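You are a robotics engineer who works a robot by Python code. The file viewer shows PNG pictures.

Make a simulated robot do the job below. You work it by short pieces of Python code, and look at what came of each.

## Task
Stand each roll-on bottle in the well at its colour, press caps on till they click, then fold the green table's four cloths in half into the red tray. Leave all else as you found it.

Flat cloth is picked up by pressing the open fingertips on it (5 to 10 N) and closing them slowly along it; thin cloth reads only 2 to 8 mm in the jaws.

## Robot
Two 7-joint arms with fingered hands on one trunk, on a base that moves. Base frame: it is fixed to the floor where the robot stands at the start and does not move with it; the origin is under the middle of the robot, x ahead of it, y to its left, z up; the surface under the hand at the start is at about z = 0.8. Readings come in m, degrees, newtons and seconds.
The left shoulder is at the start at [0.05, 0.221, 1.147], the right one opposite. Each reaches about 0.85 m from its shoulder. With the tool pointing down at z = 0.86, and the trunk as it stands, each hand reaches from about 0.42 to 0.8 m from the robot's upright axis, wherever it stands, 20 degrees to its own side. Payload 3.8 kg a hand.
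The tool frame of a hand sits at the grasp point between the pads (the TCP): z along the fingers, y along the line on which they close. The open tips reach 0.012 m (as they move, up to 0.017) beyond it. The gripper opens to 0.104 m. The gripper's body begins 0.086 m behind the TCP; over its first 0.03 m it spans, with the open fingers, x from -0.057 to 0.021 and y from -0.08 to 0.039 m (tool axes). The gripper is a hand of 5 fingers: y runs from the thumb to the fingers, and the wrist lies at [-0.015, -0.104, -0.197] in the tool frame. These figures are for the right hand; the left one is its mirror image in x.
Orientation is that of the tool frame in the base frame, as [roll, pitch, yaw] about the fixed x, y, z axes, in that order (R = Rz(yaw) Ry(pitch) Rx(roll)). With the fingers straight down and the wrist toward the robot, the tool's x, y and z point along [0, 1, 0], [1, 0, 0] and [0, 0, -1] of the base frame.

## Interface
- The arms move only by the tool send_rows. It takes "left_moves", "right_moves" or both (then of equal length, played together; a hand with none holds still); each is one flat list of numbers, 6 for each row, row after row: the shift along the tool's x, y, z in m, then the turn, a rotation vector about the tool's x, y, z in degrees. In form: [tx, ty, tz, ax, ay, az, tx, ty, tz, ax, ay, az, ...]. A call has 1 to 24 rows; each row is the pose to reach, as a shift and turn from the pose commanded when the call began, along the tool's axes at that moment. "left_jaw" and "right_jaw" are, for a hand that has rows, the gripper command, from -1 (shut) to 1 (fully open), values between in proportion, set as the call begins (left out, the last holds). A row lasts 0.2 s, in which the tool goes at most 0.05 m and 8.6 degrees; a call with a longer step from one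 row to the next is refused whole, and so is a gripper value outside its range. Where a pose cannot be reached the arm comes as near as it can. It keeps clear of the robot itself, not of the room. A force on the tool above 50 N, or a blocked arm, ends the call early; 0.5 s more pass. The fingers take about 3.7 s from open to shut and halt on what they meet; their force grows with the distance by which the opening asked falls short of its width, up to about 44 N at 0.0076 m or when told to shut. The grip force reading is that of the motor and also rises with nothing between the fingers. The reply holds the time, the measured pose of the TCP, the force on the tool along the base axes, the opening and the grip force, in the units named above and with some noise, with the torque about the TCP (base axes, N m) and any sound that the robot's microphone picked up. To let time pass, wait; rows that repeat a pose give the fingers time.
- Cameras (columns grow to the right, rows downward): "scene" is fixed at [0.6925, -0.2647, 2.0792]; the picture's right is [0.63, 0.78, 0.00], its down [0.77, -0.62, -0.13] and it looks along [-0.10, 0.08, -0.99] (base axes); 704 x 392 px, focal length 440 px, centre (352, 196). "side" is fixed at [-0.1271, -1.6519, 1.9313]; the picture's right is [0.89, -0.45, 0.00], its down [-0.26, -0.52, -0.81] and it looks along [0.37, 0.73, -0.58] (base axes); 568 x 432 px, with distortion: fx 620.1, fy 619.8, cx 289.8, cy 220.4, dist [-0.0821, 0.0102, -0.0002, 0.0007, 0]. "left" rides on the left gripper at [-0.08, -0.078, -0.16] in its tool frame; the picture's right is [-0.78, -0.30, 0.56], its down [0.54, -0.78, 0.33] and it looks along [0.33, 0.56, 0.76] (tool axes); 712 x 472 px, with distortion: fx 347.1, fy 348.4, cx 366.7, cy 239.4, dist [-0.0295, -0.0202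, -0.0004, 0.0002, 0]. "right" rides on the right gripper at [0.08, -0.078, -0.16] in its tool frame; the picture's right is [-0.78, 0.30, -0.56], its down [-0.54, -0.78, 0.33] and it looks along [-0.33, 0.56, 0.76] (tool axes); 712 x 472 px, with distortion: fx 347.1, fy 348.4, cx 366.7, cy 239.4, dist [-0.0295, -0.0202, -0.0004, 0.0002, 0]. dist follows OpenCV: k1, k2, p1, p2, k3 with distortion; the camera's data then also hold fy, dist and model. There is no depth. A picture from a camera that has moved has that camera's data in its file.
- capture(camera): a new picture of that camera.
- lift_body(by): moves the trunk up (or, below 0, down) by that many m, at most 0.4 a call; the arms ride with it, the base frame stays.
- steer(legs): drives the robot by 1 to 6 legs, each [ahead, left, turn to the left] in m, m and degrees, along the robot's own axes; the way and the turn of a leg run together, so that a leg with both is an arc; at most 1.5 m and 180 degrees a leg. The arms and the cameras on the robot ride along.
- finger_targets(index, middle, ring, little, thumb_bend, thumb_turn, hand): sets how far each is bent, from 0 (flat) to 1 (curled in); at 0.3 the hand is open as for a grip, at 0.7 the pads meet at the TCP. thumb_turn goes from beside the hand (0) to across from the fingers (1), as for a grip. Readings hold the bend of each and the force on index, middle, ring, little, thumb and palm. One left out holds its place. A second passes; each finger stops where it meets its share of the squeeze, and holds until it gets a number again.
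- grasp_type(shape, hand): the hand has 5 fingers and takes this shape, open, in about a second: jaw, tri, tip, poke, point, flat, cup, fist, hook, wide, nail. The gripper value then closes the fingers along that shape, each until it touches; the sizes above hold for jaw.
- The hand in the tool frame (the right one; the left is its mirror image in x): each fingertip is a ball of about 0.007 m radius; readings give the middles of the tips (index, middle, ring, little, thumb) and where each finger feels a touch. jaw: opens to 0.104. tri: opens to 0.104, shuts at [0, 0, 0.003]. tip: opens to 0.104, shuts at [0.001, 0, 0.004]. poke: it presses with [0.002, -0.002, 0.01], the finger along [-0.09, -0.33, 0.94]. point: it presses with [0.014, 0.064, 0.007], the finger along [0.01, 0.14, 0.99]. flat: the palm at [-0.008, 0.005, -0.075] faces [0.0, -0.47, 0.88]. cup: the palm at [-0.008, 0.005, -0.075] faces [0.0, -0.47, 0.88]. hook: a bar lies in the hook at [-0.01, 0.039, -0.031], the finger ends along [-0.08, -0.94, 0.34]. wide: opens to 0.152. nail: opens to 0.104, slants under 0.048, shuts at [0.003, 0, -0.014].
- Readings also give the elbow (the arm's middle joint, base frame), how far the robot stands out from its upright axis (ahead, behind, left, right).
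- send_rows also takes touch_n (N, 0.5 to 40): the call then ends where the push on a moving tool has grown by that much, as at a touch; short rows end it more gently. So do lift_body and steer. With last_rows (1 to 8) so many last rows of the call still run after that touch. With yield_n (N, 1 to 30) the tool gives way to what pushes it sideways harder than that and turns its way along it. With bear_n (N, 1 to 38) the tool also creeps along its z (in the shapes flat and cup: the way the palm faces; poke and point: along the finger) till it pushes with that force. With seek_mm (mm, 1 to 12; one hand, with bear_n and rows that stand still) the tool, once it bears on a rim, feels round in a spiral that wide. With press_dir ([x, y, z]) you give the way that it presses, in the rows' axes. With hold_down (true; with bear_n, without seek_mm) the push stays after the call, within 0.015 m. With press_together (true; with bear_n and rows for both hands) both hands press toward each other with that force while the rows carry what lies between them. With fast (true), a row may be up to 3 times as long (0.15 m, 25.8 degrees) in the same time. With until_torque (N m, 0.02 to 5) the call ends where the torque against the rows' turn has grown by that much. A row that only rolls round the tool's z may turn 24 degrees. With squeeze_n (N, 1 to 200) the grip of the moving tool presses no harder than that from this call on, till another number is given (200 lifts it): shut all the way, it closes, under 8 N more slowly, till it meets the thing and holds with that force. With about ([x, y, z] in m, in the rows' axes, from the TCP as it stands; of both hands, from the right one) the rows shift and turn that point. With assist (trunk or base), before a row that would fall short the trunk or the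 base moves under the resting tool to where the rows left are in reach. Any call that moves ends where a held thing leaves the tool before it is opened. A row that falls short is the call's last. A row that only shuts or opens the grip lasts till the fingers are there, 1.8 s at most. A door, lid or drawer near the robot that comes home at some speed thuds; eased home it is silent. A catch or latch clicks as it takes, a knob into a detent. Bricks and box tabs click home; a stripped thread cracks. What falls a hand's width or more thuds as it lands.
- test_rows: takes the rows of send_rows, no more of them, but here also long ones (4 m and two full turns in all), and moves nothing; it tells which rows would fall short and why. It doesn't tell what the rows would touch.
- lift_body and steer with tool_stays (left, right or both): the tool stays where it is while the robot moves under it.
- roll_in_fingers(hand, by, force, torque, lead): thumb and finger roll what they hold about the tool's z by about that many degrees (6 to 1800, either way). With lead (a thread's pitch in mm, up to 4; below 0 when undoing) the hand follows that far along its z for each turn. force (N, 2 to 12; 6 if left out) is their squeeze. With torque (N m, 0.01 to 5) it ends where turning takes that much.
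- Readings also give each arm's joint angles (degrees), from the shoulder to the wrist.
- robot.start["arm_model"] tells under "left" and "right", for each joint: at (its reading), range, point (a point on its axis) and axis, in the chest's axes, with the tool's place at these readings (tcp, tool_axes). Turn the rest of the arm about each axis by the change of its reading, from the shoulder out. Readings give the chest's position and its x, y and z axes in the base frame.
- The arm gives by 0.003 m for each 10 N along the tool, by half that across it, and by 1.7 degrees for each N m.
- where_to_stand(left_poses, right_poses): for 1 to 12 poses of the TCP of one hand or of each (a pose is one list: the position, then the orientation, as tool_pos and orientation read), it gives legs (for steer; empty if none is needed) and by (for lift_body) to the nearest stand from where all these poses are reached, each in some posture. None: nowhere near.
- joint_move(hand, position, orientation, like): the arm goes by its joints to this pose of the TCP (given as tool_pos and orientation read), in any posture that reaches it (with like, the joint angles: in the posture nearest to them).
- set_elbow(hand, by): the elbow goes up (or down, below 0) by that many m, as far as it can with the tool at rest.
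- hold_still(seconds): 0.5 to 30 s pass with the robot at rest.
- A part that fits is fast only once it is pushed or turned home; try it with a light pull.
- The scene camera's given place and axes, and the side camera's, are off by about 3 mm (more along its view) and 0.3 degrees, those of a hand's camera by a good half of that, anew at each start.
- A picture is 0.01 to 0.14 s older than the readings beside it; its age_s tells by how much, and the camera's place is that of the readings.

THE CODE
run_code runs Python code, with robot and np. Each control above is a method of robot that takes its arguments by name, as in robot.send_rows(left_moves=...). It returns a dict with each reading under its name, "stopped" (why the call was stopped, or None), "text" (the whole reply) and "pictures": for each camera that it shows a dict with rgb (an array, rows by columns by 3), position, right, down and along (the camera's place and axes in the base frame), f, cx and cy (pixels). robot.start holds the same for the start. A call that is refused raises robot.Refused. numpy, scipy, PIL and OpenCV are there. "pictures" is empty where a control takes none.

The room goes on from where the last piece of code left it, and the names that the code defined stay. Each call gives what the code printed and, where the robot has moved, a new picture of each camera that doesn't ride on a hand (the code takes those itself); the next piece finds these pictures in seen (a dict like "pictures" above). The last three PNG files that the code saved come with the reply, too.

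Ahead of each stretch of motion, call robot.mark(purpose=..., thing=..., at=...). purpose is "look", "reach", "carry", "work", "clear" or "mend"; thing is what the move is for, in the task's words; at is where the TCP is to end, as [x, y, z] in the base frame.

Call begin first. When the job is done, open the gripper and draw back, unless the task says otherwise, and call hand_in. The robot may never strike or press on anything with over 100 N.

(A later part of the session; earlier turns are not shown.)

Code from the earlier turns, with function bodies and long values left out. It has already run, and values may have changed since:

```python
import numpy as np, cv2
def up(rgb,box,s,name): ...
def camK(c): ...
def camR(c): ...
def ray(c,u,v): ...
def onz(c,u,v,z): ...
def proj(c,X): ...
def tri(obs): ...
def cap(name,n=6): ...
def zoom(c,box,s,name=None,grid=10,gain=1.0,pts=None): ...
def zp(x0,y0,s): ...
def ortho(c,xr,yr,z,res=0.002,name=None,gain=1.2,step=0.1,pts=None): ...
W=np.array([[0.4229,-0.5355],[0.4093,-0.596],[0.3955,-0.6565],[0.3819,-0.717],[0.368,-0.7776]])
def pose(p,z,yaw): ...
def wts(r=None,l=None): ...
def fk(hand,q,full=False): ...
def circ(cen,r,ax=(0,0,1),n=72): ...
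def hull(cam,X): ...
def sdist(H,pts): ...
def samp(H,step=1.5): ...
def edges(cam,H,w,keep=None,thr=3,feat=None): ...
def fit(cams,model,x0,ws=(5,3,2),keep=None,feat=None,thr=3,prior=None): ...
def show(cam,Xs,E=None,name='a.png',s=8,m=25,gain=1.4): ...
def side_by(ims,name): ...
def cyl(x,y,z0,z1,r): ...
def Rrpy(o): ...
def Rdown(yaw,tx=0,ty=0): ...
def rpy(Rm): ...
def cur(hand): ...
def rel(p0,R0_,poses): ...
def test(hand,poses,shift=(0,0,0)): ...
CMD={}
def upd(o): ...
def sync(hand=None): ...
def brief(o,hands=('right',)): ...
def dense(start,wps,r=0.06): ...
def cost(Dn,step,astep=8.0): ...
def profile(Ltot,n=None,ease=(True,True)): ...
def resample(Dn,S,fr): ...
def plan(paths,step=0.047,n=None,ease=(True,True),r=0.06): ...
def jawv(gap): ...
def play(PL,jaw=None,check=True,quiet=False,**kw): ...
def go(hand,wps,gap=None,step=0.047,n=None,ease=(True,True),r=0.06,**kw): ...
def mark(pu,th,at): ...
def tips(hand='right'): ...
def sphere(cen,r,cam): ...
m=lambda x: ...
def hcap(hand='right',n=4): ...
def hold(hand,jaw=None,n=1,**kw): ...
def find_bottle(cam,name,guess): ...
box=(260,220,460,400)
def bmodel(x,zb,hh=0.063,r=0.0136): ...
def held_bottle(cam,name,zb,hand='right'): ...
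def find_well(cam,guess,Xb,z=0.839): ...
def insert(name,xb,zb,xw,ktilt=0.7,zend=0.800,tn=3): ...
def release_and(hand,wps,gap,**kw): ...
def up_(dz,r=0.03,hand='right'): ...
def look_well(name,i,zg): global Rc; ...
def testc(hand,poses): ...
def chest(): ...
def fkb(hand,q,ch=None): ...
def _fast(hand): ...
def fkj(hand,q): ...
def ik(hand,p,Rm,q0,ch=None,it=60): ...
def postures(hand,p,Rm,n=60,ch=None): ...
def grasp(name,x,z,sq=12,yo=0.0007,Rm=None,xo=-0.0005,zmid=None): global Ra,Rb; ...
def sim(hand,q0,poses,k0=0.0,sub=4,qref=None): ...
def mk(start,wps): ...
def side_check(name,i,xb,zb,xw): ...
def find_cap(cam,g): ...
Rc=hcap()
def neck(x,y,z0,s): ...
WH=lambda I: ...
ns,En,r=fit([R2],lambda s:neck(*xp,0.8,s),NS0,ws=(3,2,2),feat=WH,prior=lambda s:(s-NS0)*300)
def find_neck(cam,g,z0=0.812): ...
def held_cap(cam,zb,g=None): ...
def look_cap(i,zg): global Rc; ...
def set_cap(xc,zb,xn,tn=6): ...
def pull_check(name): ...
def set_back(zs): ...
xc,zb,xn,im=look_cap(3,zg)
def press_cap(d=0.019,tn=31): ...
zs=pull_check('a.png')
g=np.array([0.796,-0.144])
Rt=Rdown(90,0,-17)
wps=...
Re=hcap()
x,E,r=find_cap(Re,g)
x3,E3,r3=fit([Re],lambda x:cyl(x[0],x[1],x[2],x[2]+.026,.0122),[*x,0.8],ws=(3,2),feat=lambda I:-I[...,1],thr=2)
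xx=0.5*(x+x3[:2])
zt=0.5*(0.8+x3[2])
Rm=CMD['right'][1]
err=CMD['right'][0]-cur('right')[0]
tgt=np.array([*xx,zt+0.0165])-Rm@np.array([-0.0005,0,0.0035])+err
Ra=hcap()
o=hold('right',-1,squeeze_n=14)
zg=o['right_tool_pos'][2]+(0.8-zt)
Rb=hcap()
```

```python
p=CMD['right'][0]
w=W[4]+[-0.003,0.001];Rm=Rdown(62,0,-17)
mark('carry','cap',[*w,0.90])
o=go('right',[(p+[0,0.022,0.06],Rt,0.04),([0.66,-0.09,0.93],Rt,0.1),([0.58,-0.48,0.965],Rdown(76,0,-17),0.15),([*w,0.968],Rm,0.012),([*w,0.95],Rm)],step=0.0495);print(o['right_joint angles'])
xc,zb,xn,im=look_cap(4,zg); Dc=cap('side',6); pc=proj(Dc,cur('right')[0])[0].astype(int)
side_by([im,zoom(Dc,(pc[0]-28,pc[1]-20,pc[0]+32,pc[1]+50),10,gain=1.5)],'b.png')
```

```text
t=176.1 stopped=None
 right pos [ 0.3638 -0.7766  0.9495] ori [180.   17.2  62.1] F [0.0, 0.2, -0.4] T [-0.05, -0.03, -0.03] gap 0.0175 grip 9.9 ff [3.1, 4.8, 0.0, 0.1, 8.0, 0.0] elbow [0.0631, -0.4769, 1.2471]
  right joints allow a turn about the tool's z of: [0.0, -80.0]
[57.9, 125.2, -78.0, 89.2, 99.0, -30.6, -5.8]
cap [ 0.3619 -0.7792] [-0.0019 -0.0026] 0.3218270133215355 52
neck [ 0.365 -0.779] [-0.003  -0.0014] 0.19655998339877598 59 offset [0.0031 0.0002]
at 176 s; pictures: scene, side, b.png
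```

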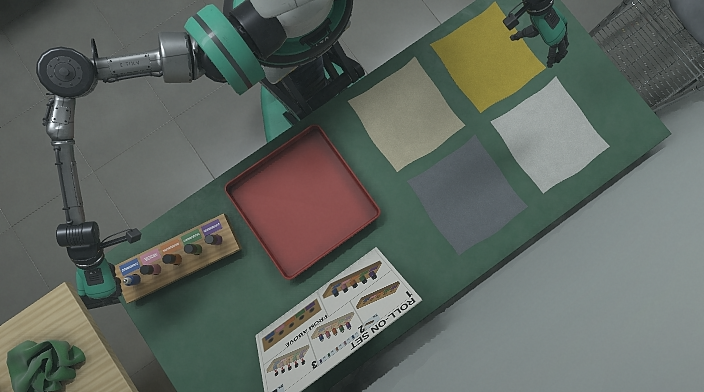

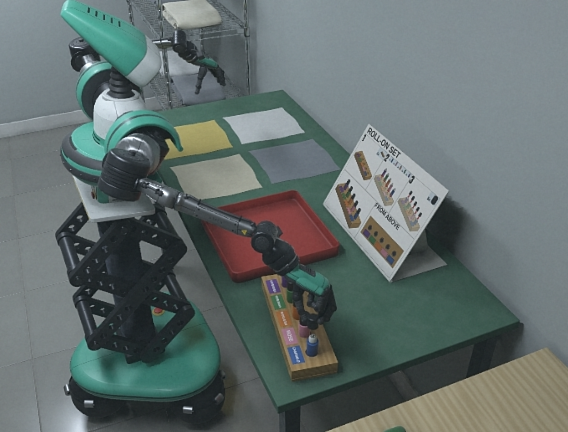

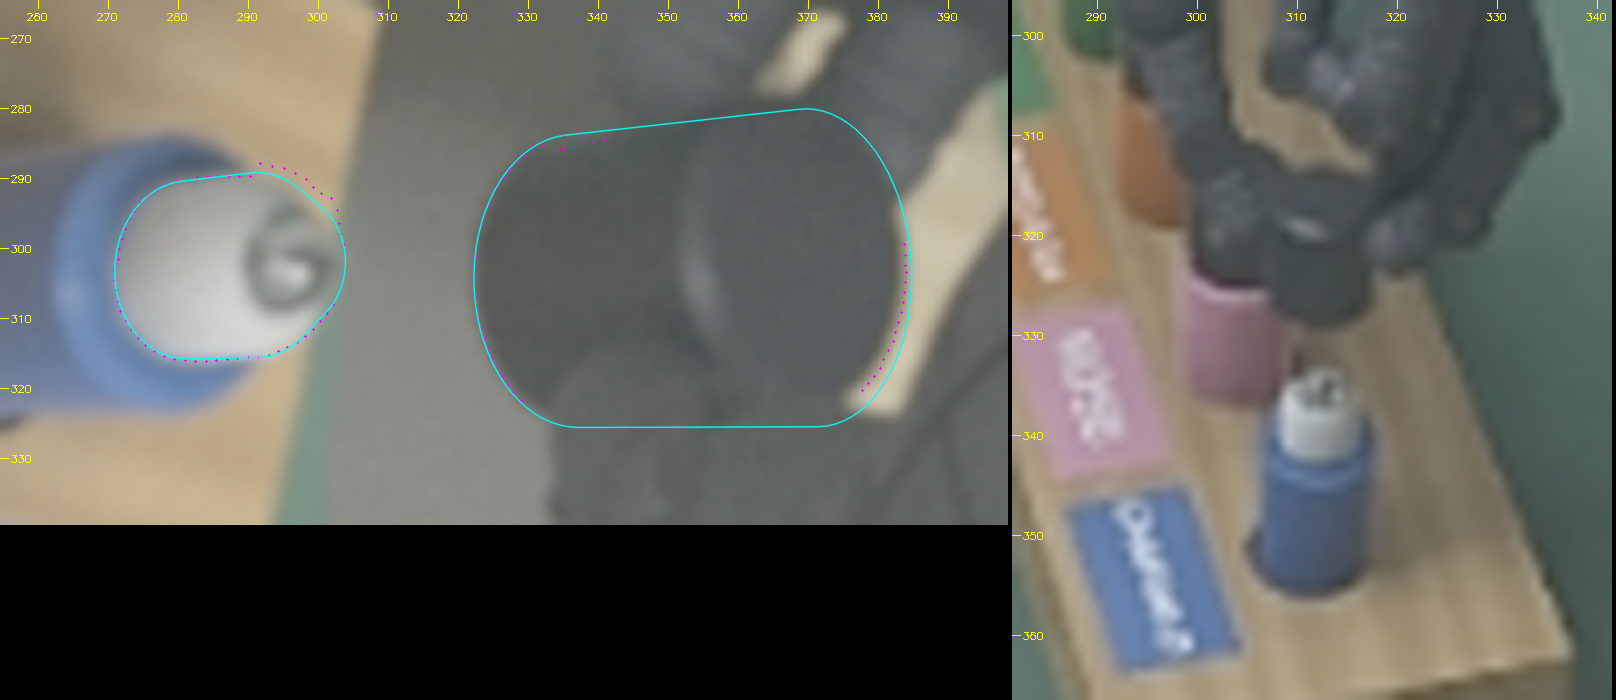

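```python
xs,Es,r=fit([Dc],lambda x:cyl(x[0],x[1],zb,zb+.026,.0122),xc+[0.003,0],ws=(2,2),feat=lambda I:-I[...,0],keep=lambda e,n:e[1]>324.5 and e[0]>309,thr=2);print('side cap',xs,r,len(Es[0]))
xsn,Esn,r=fit([Dc],lambda x:neck(x[0],x[1],0.812,ns),xn+[0.003,0],ws=(2,2),feat=WH);print('side neck',xsn,r)
print('side offset',xsn-xs,(xsn-xs)@[.89,-.45],'hand',xn-xc,(xn-xc)@[.89,-.45])
show(Dc,[cyl(*xs,zb,zb+.026,.0122),neck(*xsn,0.812,ns)],np.vstack([Es[0],Esn[0]]),'a.png',s=20,m=8)
xn3,_,r=fit([Rc],lambda x:neck(x[0],x[1],x[2],ns),[*xn,0.812],ws=(2,2),feat=WH,keep=lambda e,n:not(e[0]>290 and e[1]<298));print(xn3,r)
p,Rm=cur('right');print('tips centre',p+Rm@[0,0,0.0035])
```

```text
side cap [ 0.3664 -0.7826] 0.07163266203192248 8
side neck [ 0.3702 -0.7758] 0.26934994266947104
side offset [0.0038 0.0068] 0.00032738232510369774 hand [0.0031 0.0002] 0.002665055601055613
[ 0.3649 -0.7781  0.8131] 0.12889180118656995
tips centre [ 0.3633 -0.7775  0.9462]
at 176 s; pictures: a.png
```

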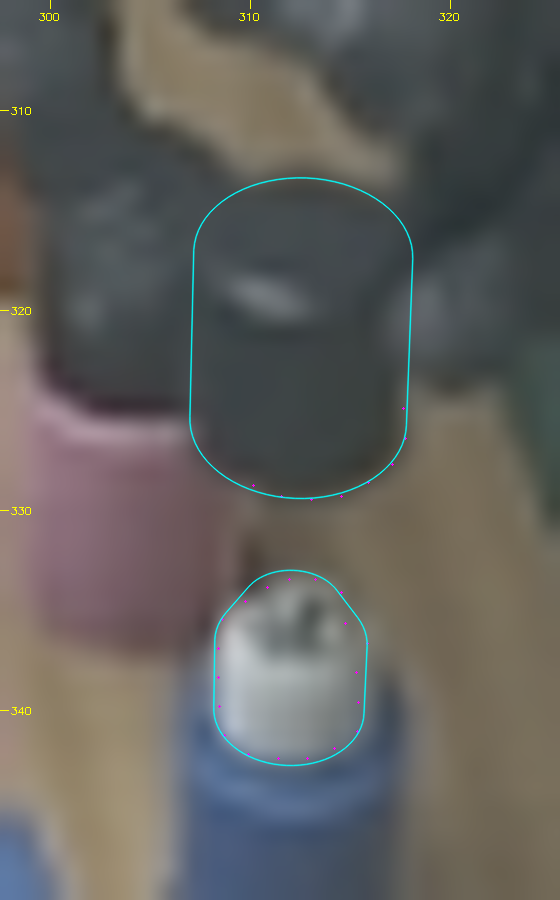

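```python
o=set_cap(xc,zb,xc+np.array([0.0017,0.002]))
Rd=hcap();Dd=cap('side',4); pc=proj(Dd,cur('right')[0])[0].astype(int)
side_by([zoom(Rd,(270,240,430,390),5,gain=1.8),zoom(Dd,(pc[0]-28,pc[1]-30,pc[0]+32,pc[1]+40),10,gain=1.5)],'a.png')
```

```text
t=179.8 stopped=stopped in row 11 (right hand): the force on the tool changed by as much as was asked; the commanded pose now lies on the row's line, as far along as the tool got
 right pos [ 0.3668 -0.7742  0.8983] ori [179.7  17.3  61.9] F [-0.2, 0.5, 2.0] T [-0.03, -0.04, -0.02] gap 0.0185 grip 14.2 ff [5.8, 7.3, 0.0, 0.0, 12.2, 0.0] elbow [0.0779, -0.486, 1.237]
  right joints allow a turn about the tool's z of: [0.0, 0.0]
cap bottom z 0.8785501018986551
at 180 s; pictures: scene, side, a.png
```

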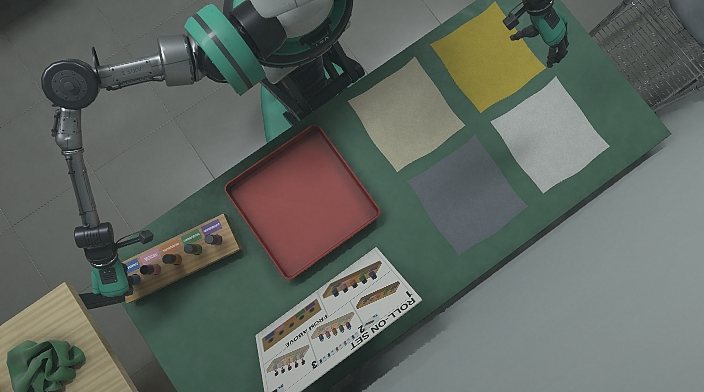

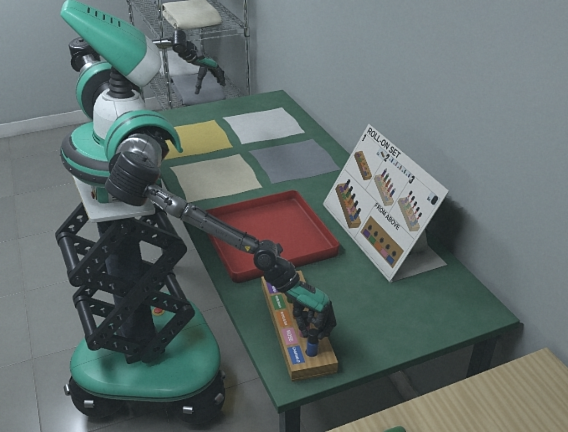

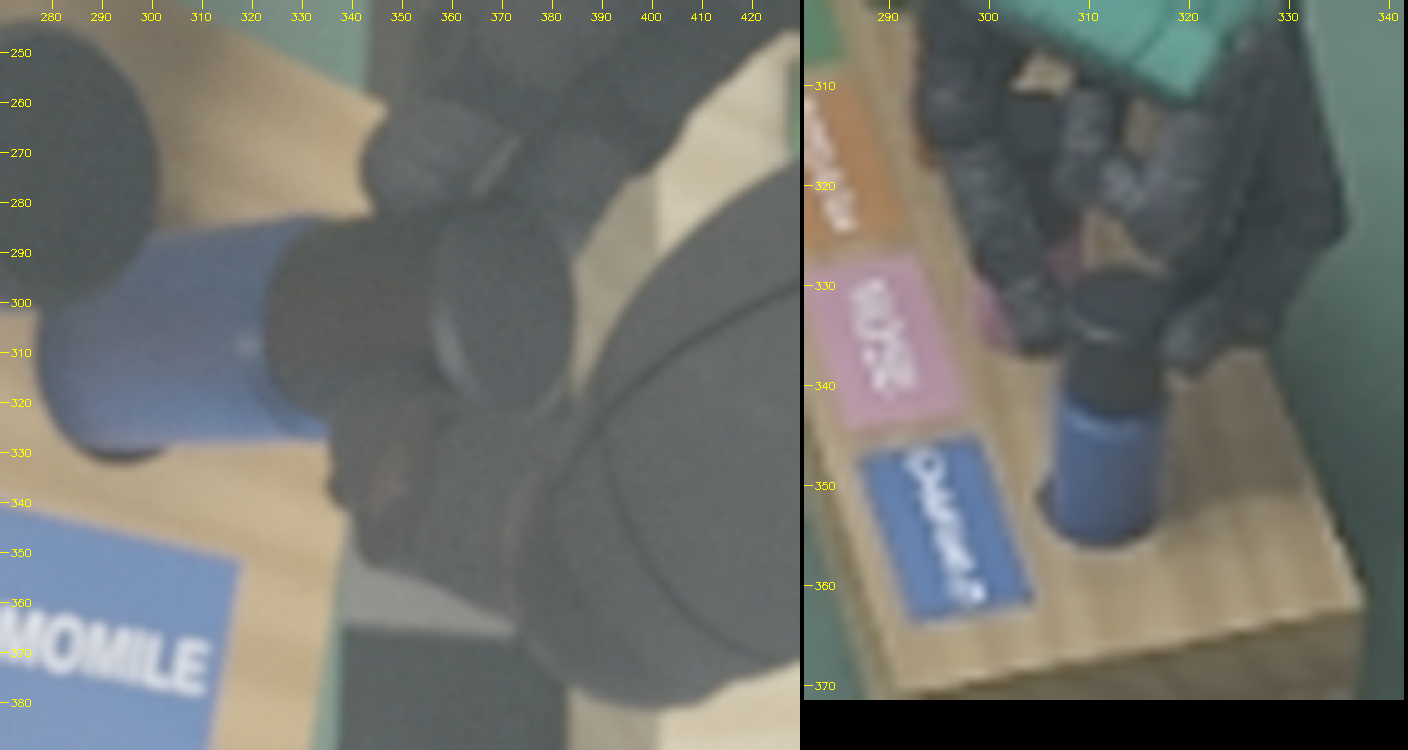

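```python
o=press_cap()
assert 'snap' in o['text']
zs=pull_check('a.png')
```

```text
t=182.1 stopped=None
 right pos [ 0.3709 -0.7685  0.8857] ori [179.8  17.1  62.2] F [3.9, 11.3, 12.7] T [-0.02, 0.08, 0.11] gap 0.0118 grip 27.9 ff [0.0, 13.0, 0.0, 0.0, 29.9, 0.0] elbow [0.0851, -0.4888, 1.233]
  right joints allow a turn about the tool's z of: [0.0, 0.0] | heard: snap
t=183.1 stopped=None
 right pos [ 0.3672 -0.7723  0.8893] ori [-179.6   16.9   62.2] F [2.1, 3.9, -4.9] T [0.0, -0.06, -0.01] gap 0.0045 grip 14.8 ff [0.1, 5.5, 0.0, 0.0, 0.1, 0.0] elbow [0.0811, -0.4868, 1.2351]
  right joints allow a turn about the tool's z of: [0.0, 0.0]
at 183 s; pictures: scene, side, a.png
```

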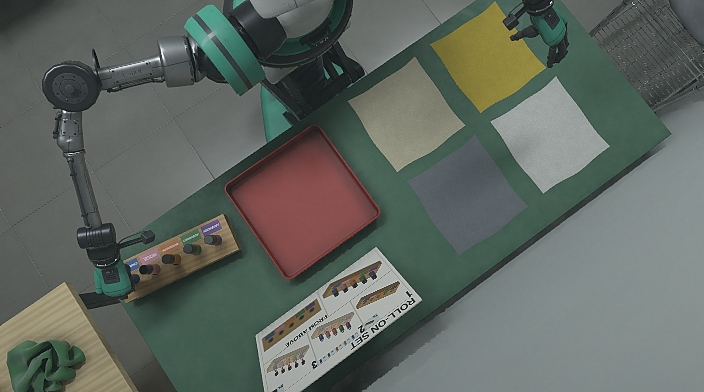

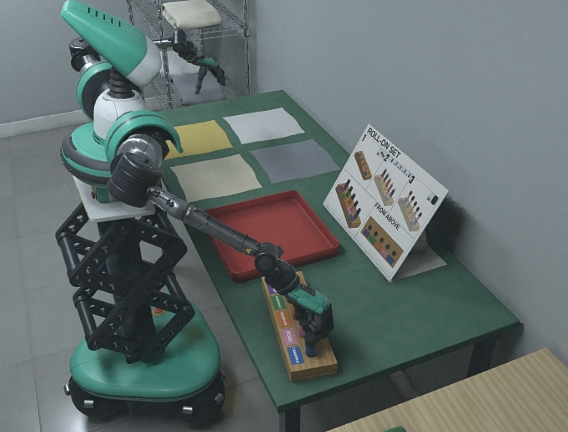

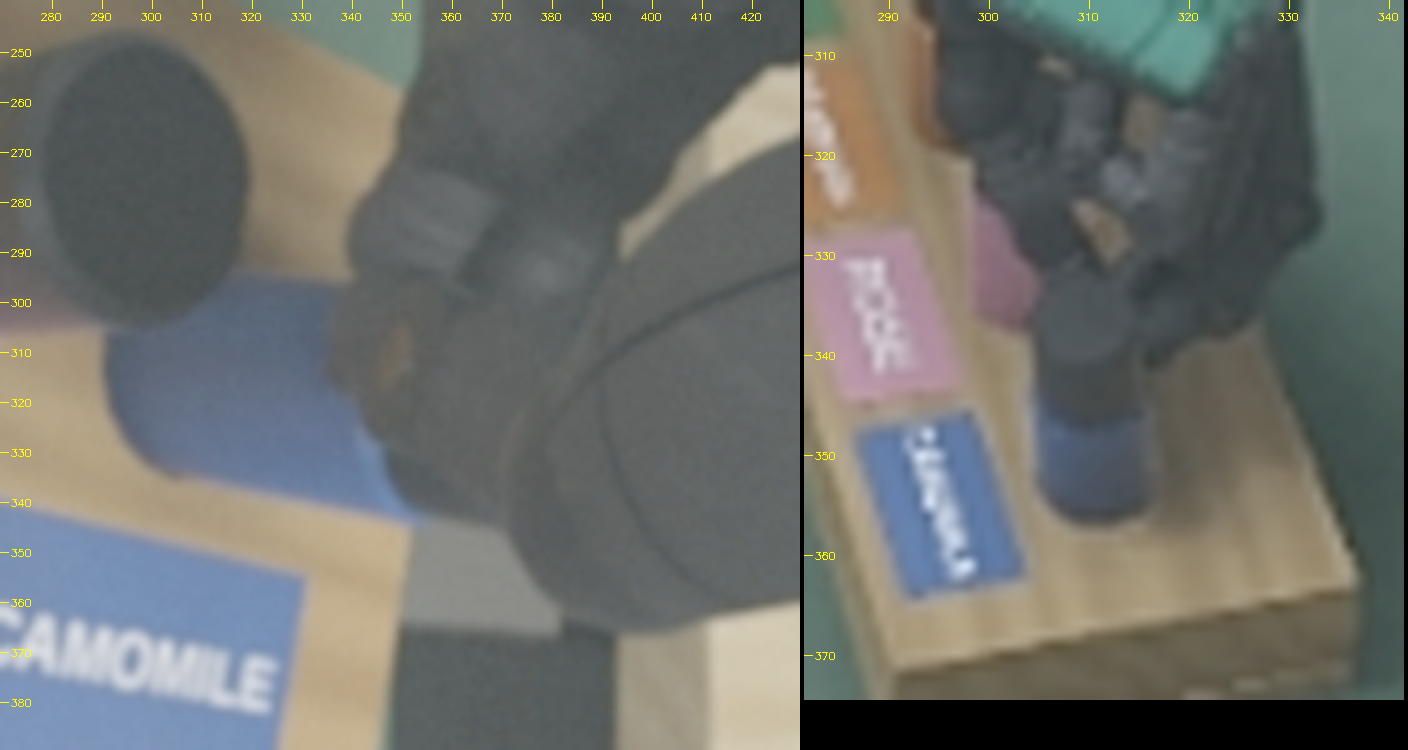

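```python
p,Rm=CMD['right'];print(p)
q1=np.array([0.3672,-0.7723,0.8915])+0.009*np.array([0.47,0.88,0])
mark('clear','blue roll-on bottle',q1+[0,0,0.065])
o=go('right',[(q1,Rm,0.002),(q1+[0,0,0.065],Rm)],step=0.012)
Rd=hcap();Dd=cap('side',8); Sd=cap('scene',6)
side_by([zoom(Rd,(130,170,400,390),3,gain=1.6),zoom(Dd,(255,255,345,385),7,gain=1.5)],'a.png')
```

```text
[ 0.3668 -0.7742  0.8937]
t=184.1 stopped=stopped in row 4 (right hand): the held thing left the tool; the commanded pose is now the measured one
 right pos [ 0.3705 -0.7648  0.91  ] ori [-179.9   17.2   62. ] F [0.0, 0.0, -0.1] T [-0.03, -0.03, -0.01] gap 0.0000 grip 2.7 ff [0.1, 0.0, 0.1, 0.0, 0.0, 0.1] elbow [0.075, -0.482, 1.2449]
  right joints allow a turn about the tool's z of: [0.0, 0.0]
at 185 s; pictures: scene, side, a.png
```

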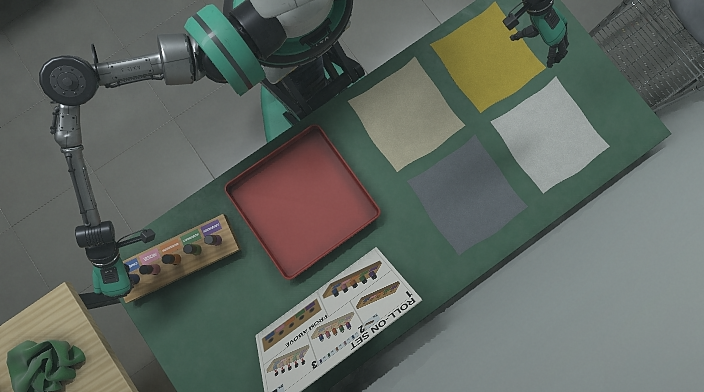

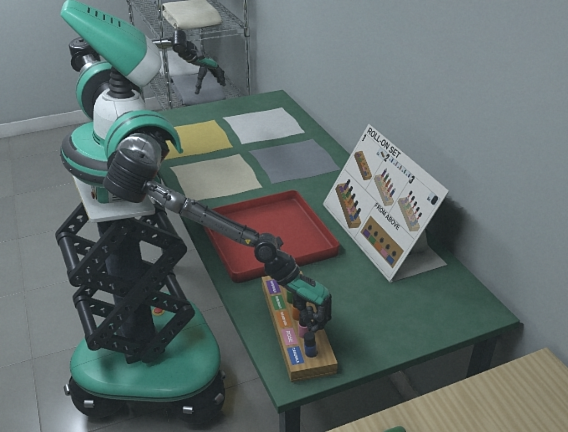

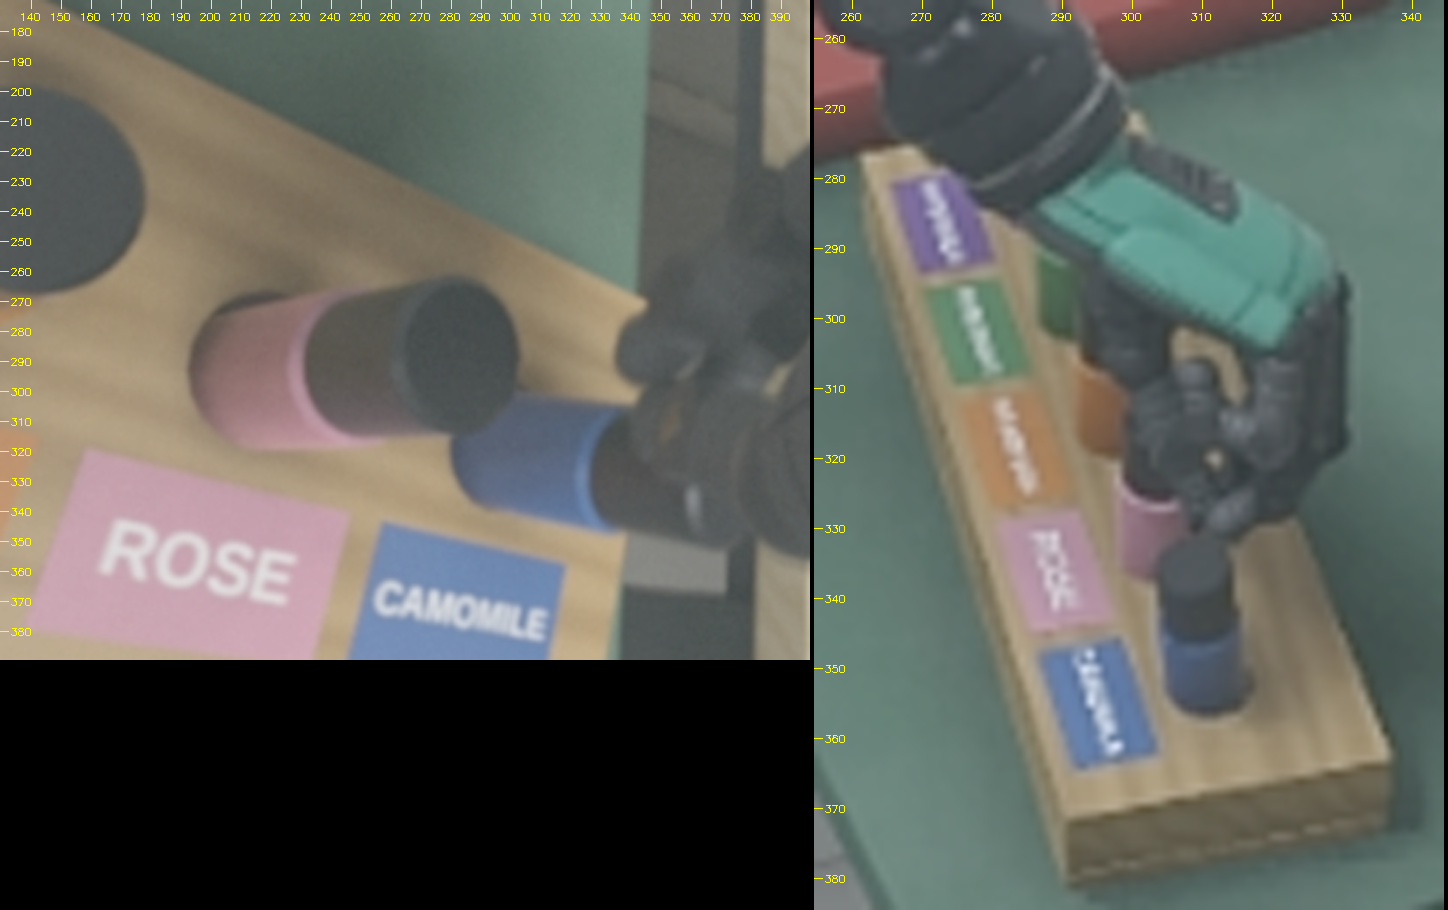

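```python
Rm=Rdown(66); g=np.array([0.361,-0.785])
mark('mend','blue roll-on bottle',[*g,0.945])
o=go('right',[up_(0.03,0.015),([*g,0.945],Rm)],gap=0.046,n=7)
Rd=hcap();Dd=cap('side',8); Sd=cap('scene',6)
side_by([zoom(Rd,(30,170,400,400),3,gain=1.6),zoom(Dd,(255,255,345,385),6,gain=1.5)],'a.png')
zoom(Sd,(100,200,250,320),7,'b.png',gain=1.4)
```

```text
t=186.4 stopped=None
 right pos [ 0.3617 -0.7852  0.9452] ori [179.9   0.2  66. ] F [0.1, 0.1, -0.2] T [-0.03, 0.01, -0.01] gap 0.0452 grip 0.1 ff [0.1, 0.1, 0.1, 0.0, 0.1, 0.0] elbow [0.0679, -0.4932, 1.192]
  right joints allow a turn about the tool's z of: [150.0, -40.0]
at 186 s; pictures: scene, side, a.png, b.png
```

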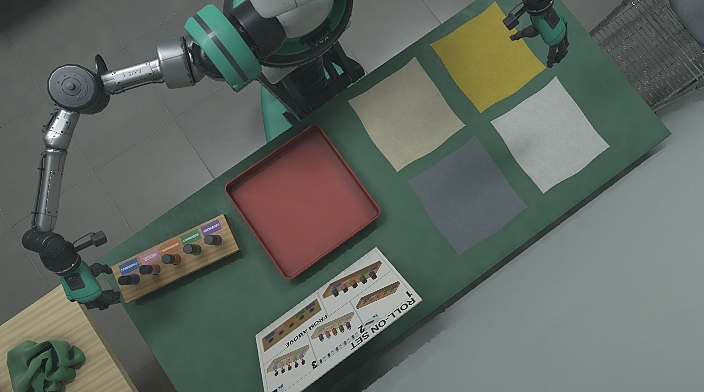

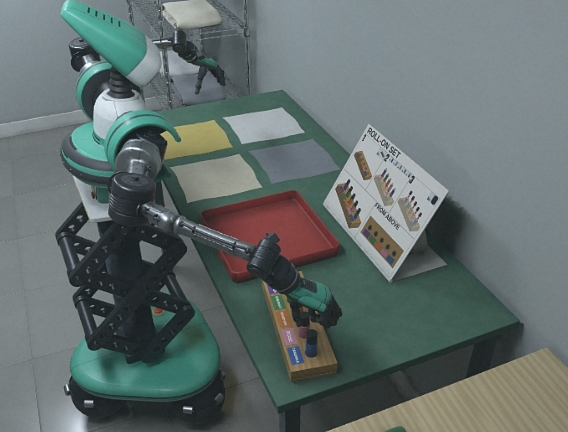

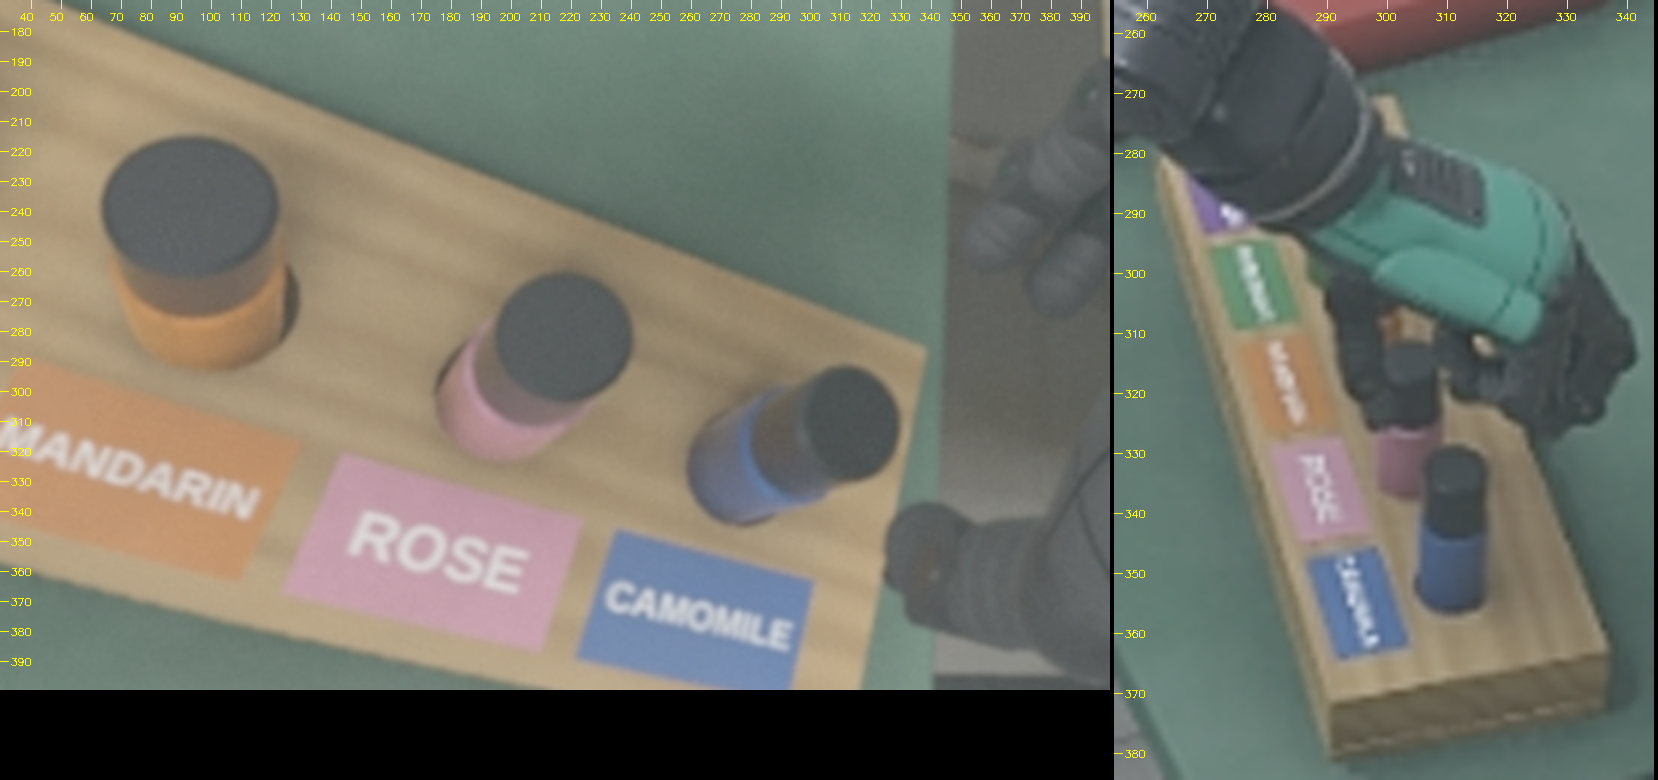

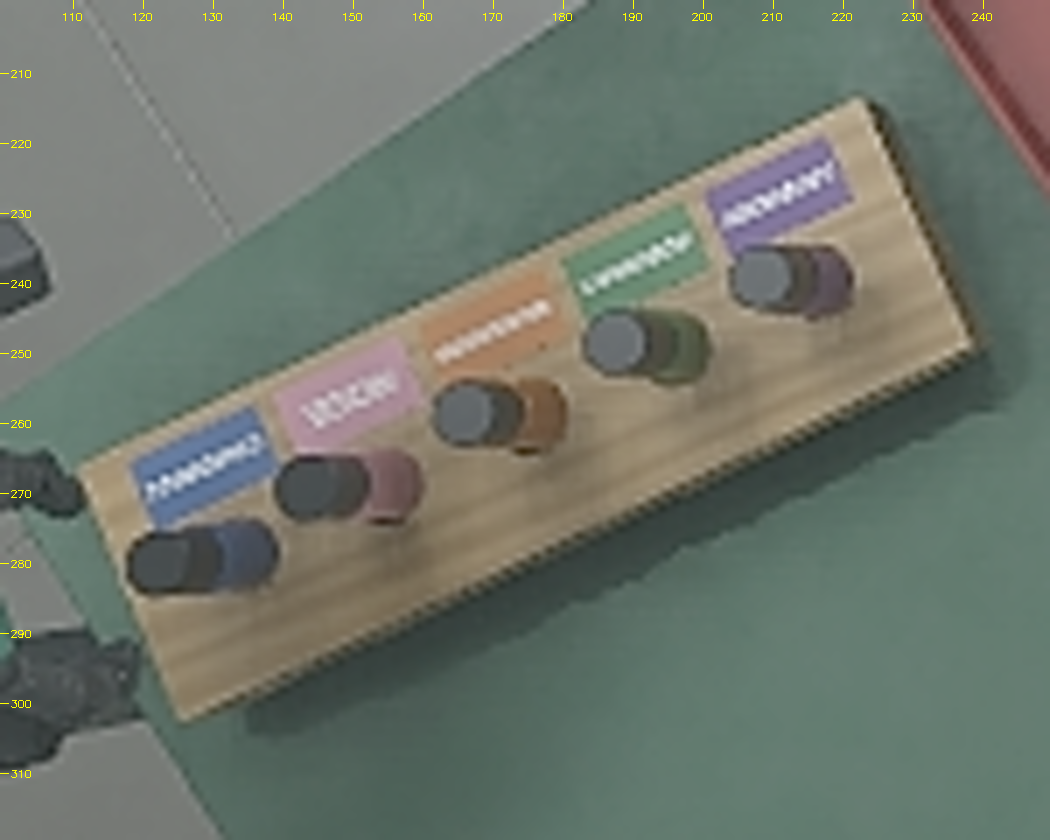

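```python
e=zp(100,200,7); f_=zp(30,170,3); k_=lambda X,Y:zp(255,255,6)(X-1114,Y)
for i,uv in enumerate([(761,279),(615,344),(465,413),(308,488),(158,563)]):
    print(i,onz(Sd,*e(*uv),0.902)[:2]-W[i])
print('rack corners',onz(Sd,*e(180,723),0.839),onz(Sd,*e(862,97),0.839))
for nm,uvr,uvs in [('orange',(190,206),(465,413)),('pink',(564,336),(308,488)),('blue',(851,423),(158,563))]:
    x3,E3,r=fit([Rd],lambda x:circ(x,0.0122),onz(Rd,*f_(*uvr),0.902),ws=(3,2,2),thr=3)
    print(nm,x3,r,*tri([(Rd,*f_(*uvr)),(Sd,*e(*uvs))]))
print('blue side',*tri([(Rd,*f_(851,423)),(Dd,*k_(1457,466))]))
Wc=np.array([0.3634,-0.7765])+[-0.001,-0.0015]
X=[cyl(*Wc,0.839,0.875,0.0136),cyl(*Wc,0.876,0.902,0.0122)]
Wp=np.array([0.378,-0.7163])+[-0.001,-0.0015]
X+=[cyl(*Wp,0.839,0.875,0.0136),cyl(*Wp,0.876,0.902,0.0122)]
show(Rd,X,None,'a.png',s=6,m=10,gain=1.6)
```

```text
0 [-0.0003 -0.0035]
1 [-0.0018 -0.0008]
2 [-0.0027  0.0002]
3 [-0.0035 -0.0018]
4 [-0.0023 -0.0013]
rack corners [ 0.4045 -0.8353  0.839 ] [ 0.3748 -0.4784  0.839 ]
orange [ 0.3878 -0.6579  0.9062] 0.07602270403000444 [ 0.3911 -0.6573  0.8971] [0.8, 0.8]
pink [ 0.3733 -0.718   0.9064] 0.08660197447153889 [ 0.3764 -0.7205  0.8955] [0.8, 0.8]
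blue [ 0.3615 -0.7759  0.9054] 0.08221847003993313 [ 0.3637 -0.7819  0.8946] [0.2, 0.2]
blue side [ 0.3647 -0.7783  0.9036] [2.9, 2.9]
at 186 s; pictures: a.png
```

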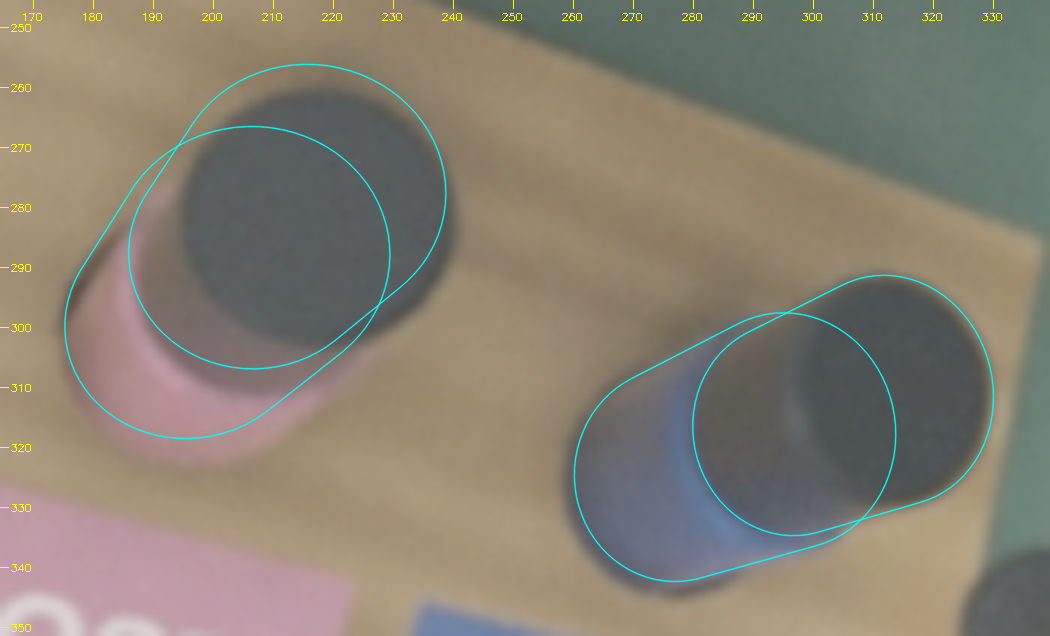

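```python
xx=np.array([0.3623,-0.7778])
Rm=CMD['right'][1]; err=CMD['right'][0]-cur('right')[0]
tgt=np.array([*xx,0.8965])-Rm@np.array([-0.0005,0,0])+err
mark('work','cap',tgt)
o=go('right',[([*tgt[:2],0.925],Rm),(tgt,Rm)],step=0.025,r=0.01,quiet=True)
o=hold('right',-1,squeeze_n=14)
zs=pull_check('a.png')
```

```text
t=189.4 stopped=None
 right pos [ 0.3617 -0.7771  0.8956] ori [179.9   0.3  65.9] F [0.1, 0.1, -0.1] T [-0.03, 0.0, -0.01] gap 0.0185 grip 13.9 ff [6.4, 6.8, 0.1, 0.1, 12.3, 0.0] elbow [0.068, -0.4949, 1.181]
  right joints allow a turn about the tool's z of: [20.0, -40.0]
t=190.6 stopped=None
 right pos [ 0.3622 -0.7777  0.9026] ori [179.9   0.3  66. ] F [0.2, 0.0, -1.0] T [-0.01, 0.01, -0.01] gap 0.0185 grip 13.7 ff [6.3, 6.7, 0.0, 0.0, 12.4, 0.1] elbow [0.0681, -0.494, 1.183]
  right joints allow a turn about the tool's z of: [30.0, -40.0]
at 191 s; pictures: scene, side, a.png
```

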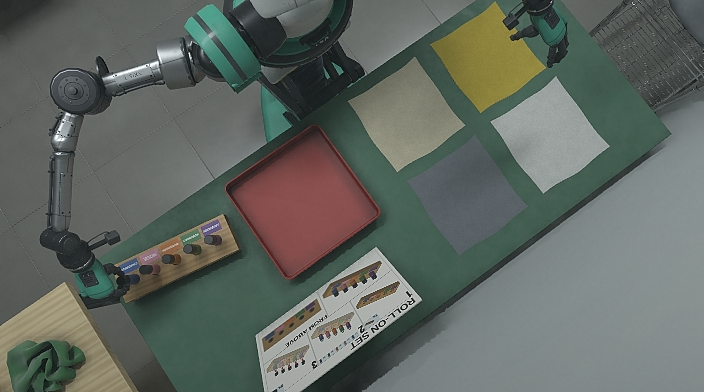

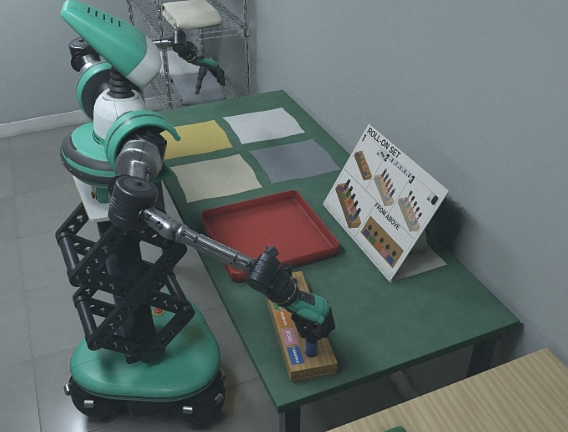

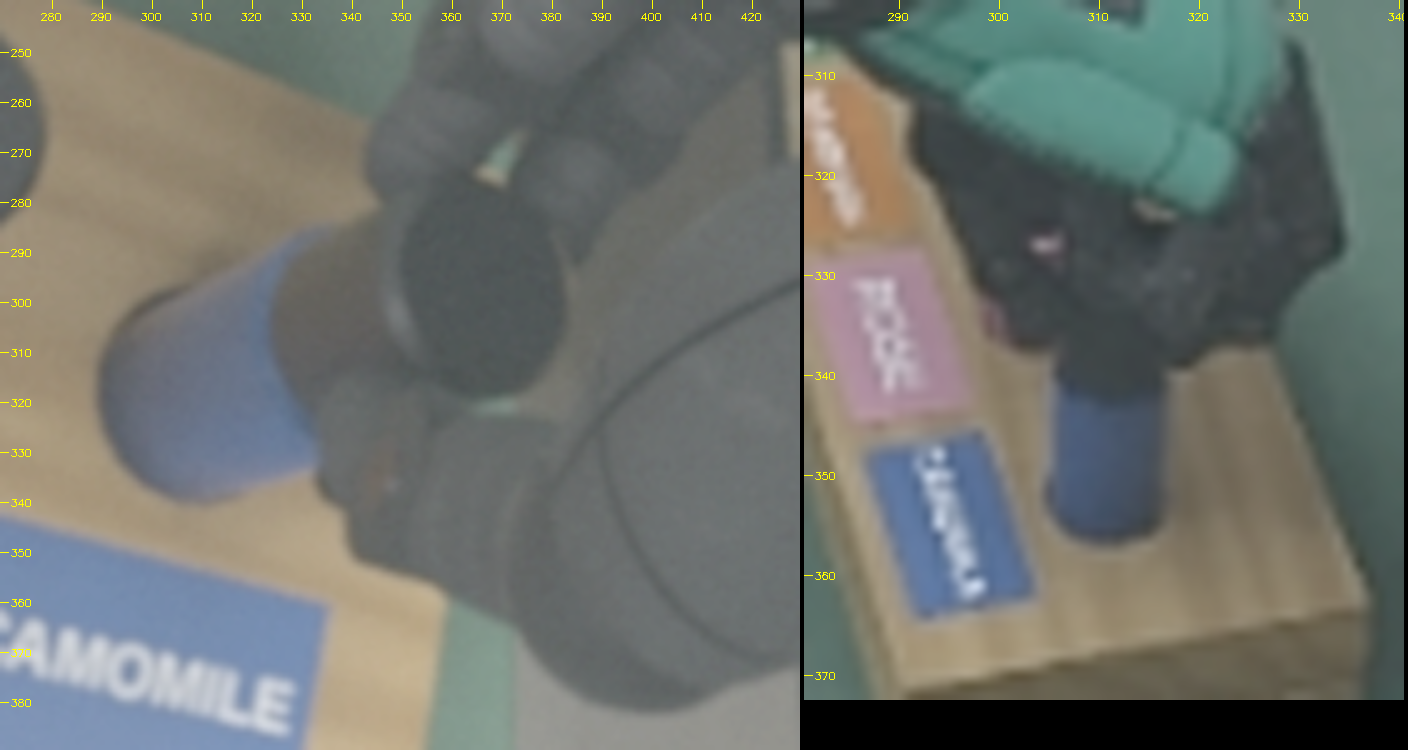

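```python
o=set_back(zs)
S2=cap('scene',10);D2=cap('side',8);L2=cap('left',4)
ortho(S2,(0.25,1.0),(-0.5,0.65),0.802,0.0008,'a.png',step=0.05)
zoom(L2,(0,0,712,472),2,'b.png',grid=50,gain=1.3)
side_by([zoom(S2,(560,0,704,150),5,gain=1.5),zoom(D2,(110,0,280,140),5,gain=1.5)],'c.png')
```

```text
t=192.2 stopped=stopped in row 4 (right hand): the force on the tool changed by as much as was asked; the commanded pose now lies on the row's line, as far along as the tool got
 right pos [ 0.362  -0.7781  0.8958] ori [179.9   0.3  66. ] F [0.1, -0.1, -0.8] T [0.02, 0.02, 0.0] gap 0.0185 grip 13.5 ff [6.2, 7.5, 0.0, 0.0, 12.9, 0.1] elbow [0.0691, -0.495, 1.1808]
  right joints allow a turn about the tool's z of: [20.0, -40.0]
at 192 s; pictures: scene, side, a.png, b.png, c.png
```

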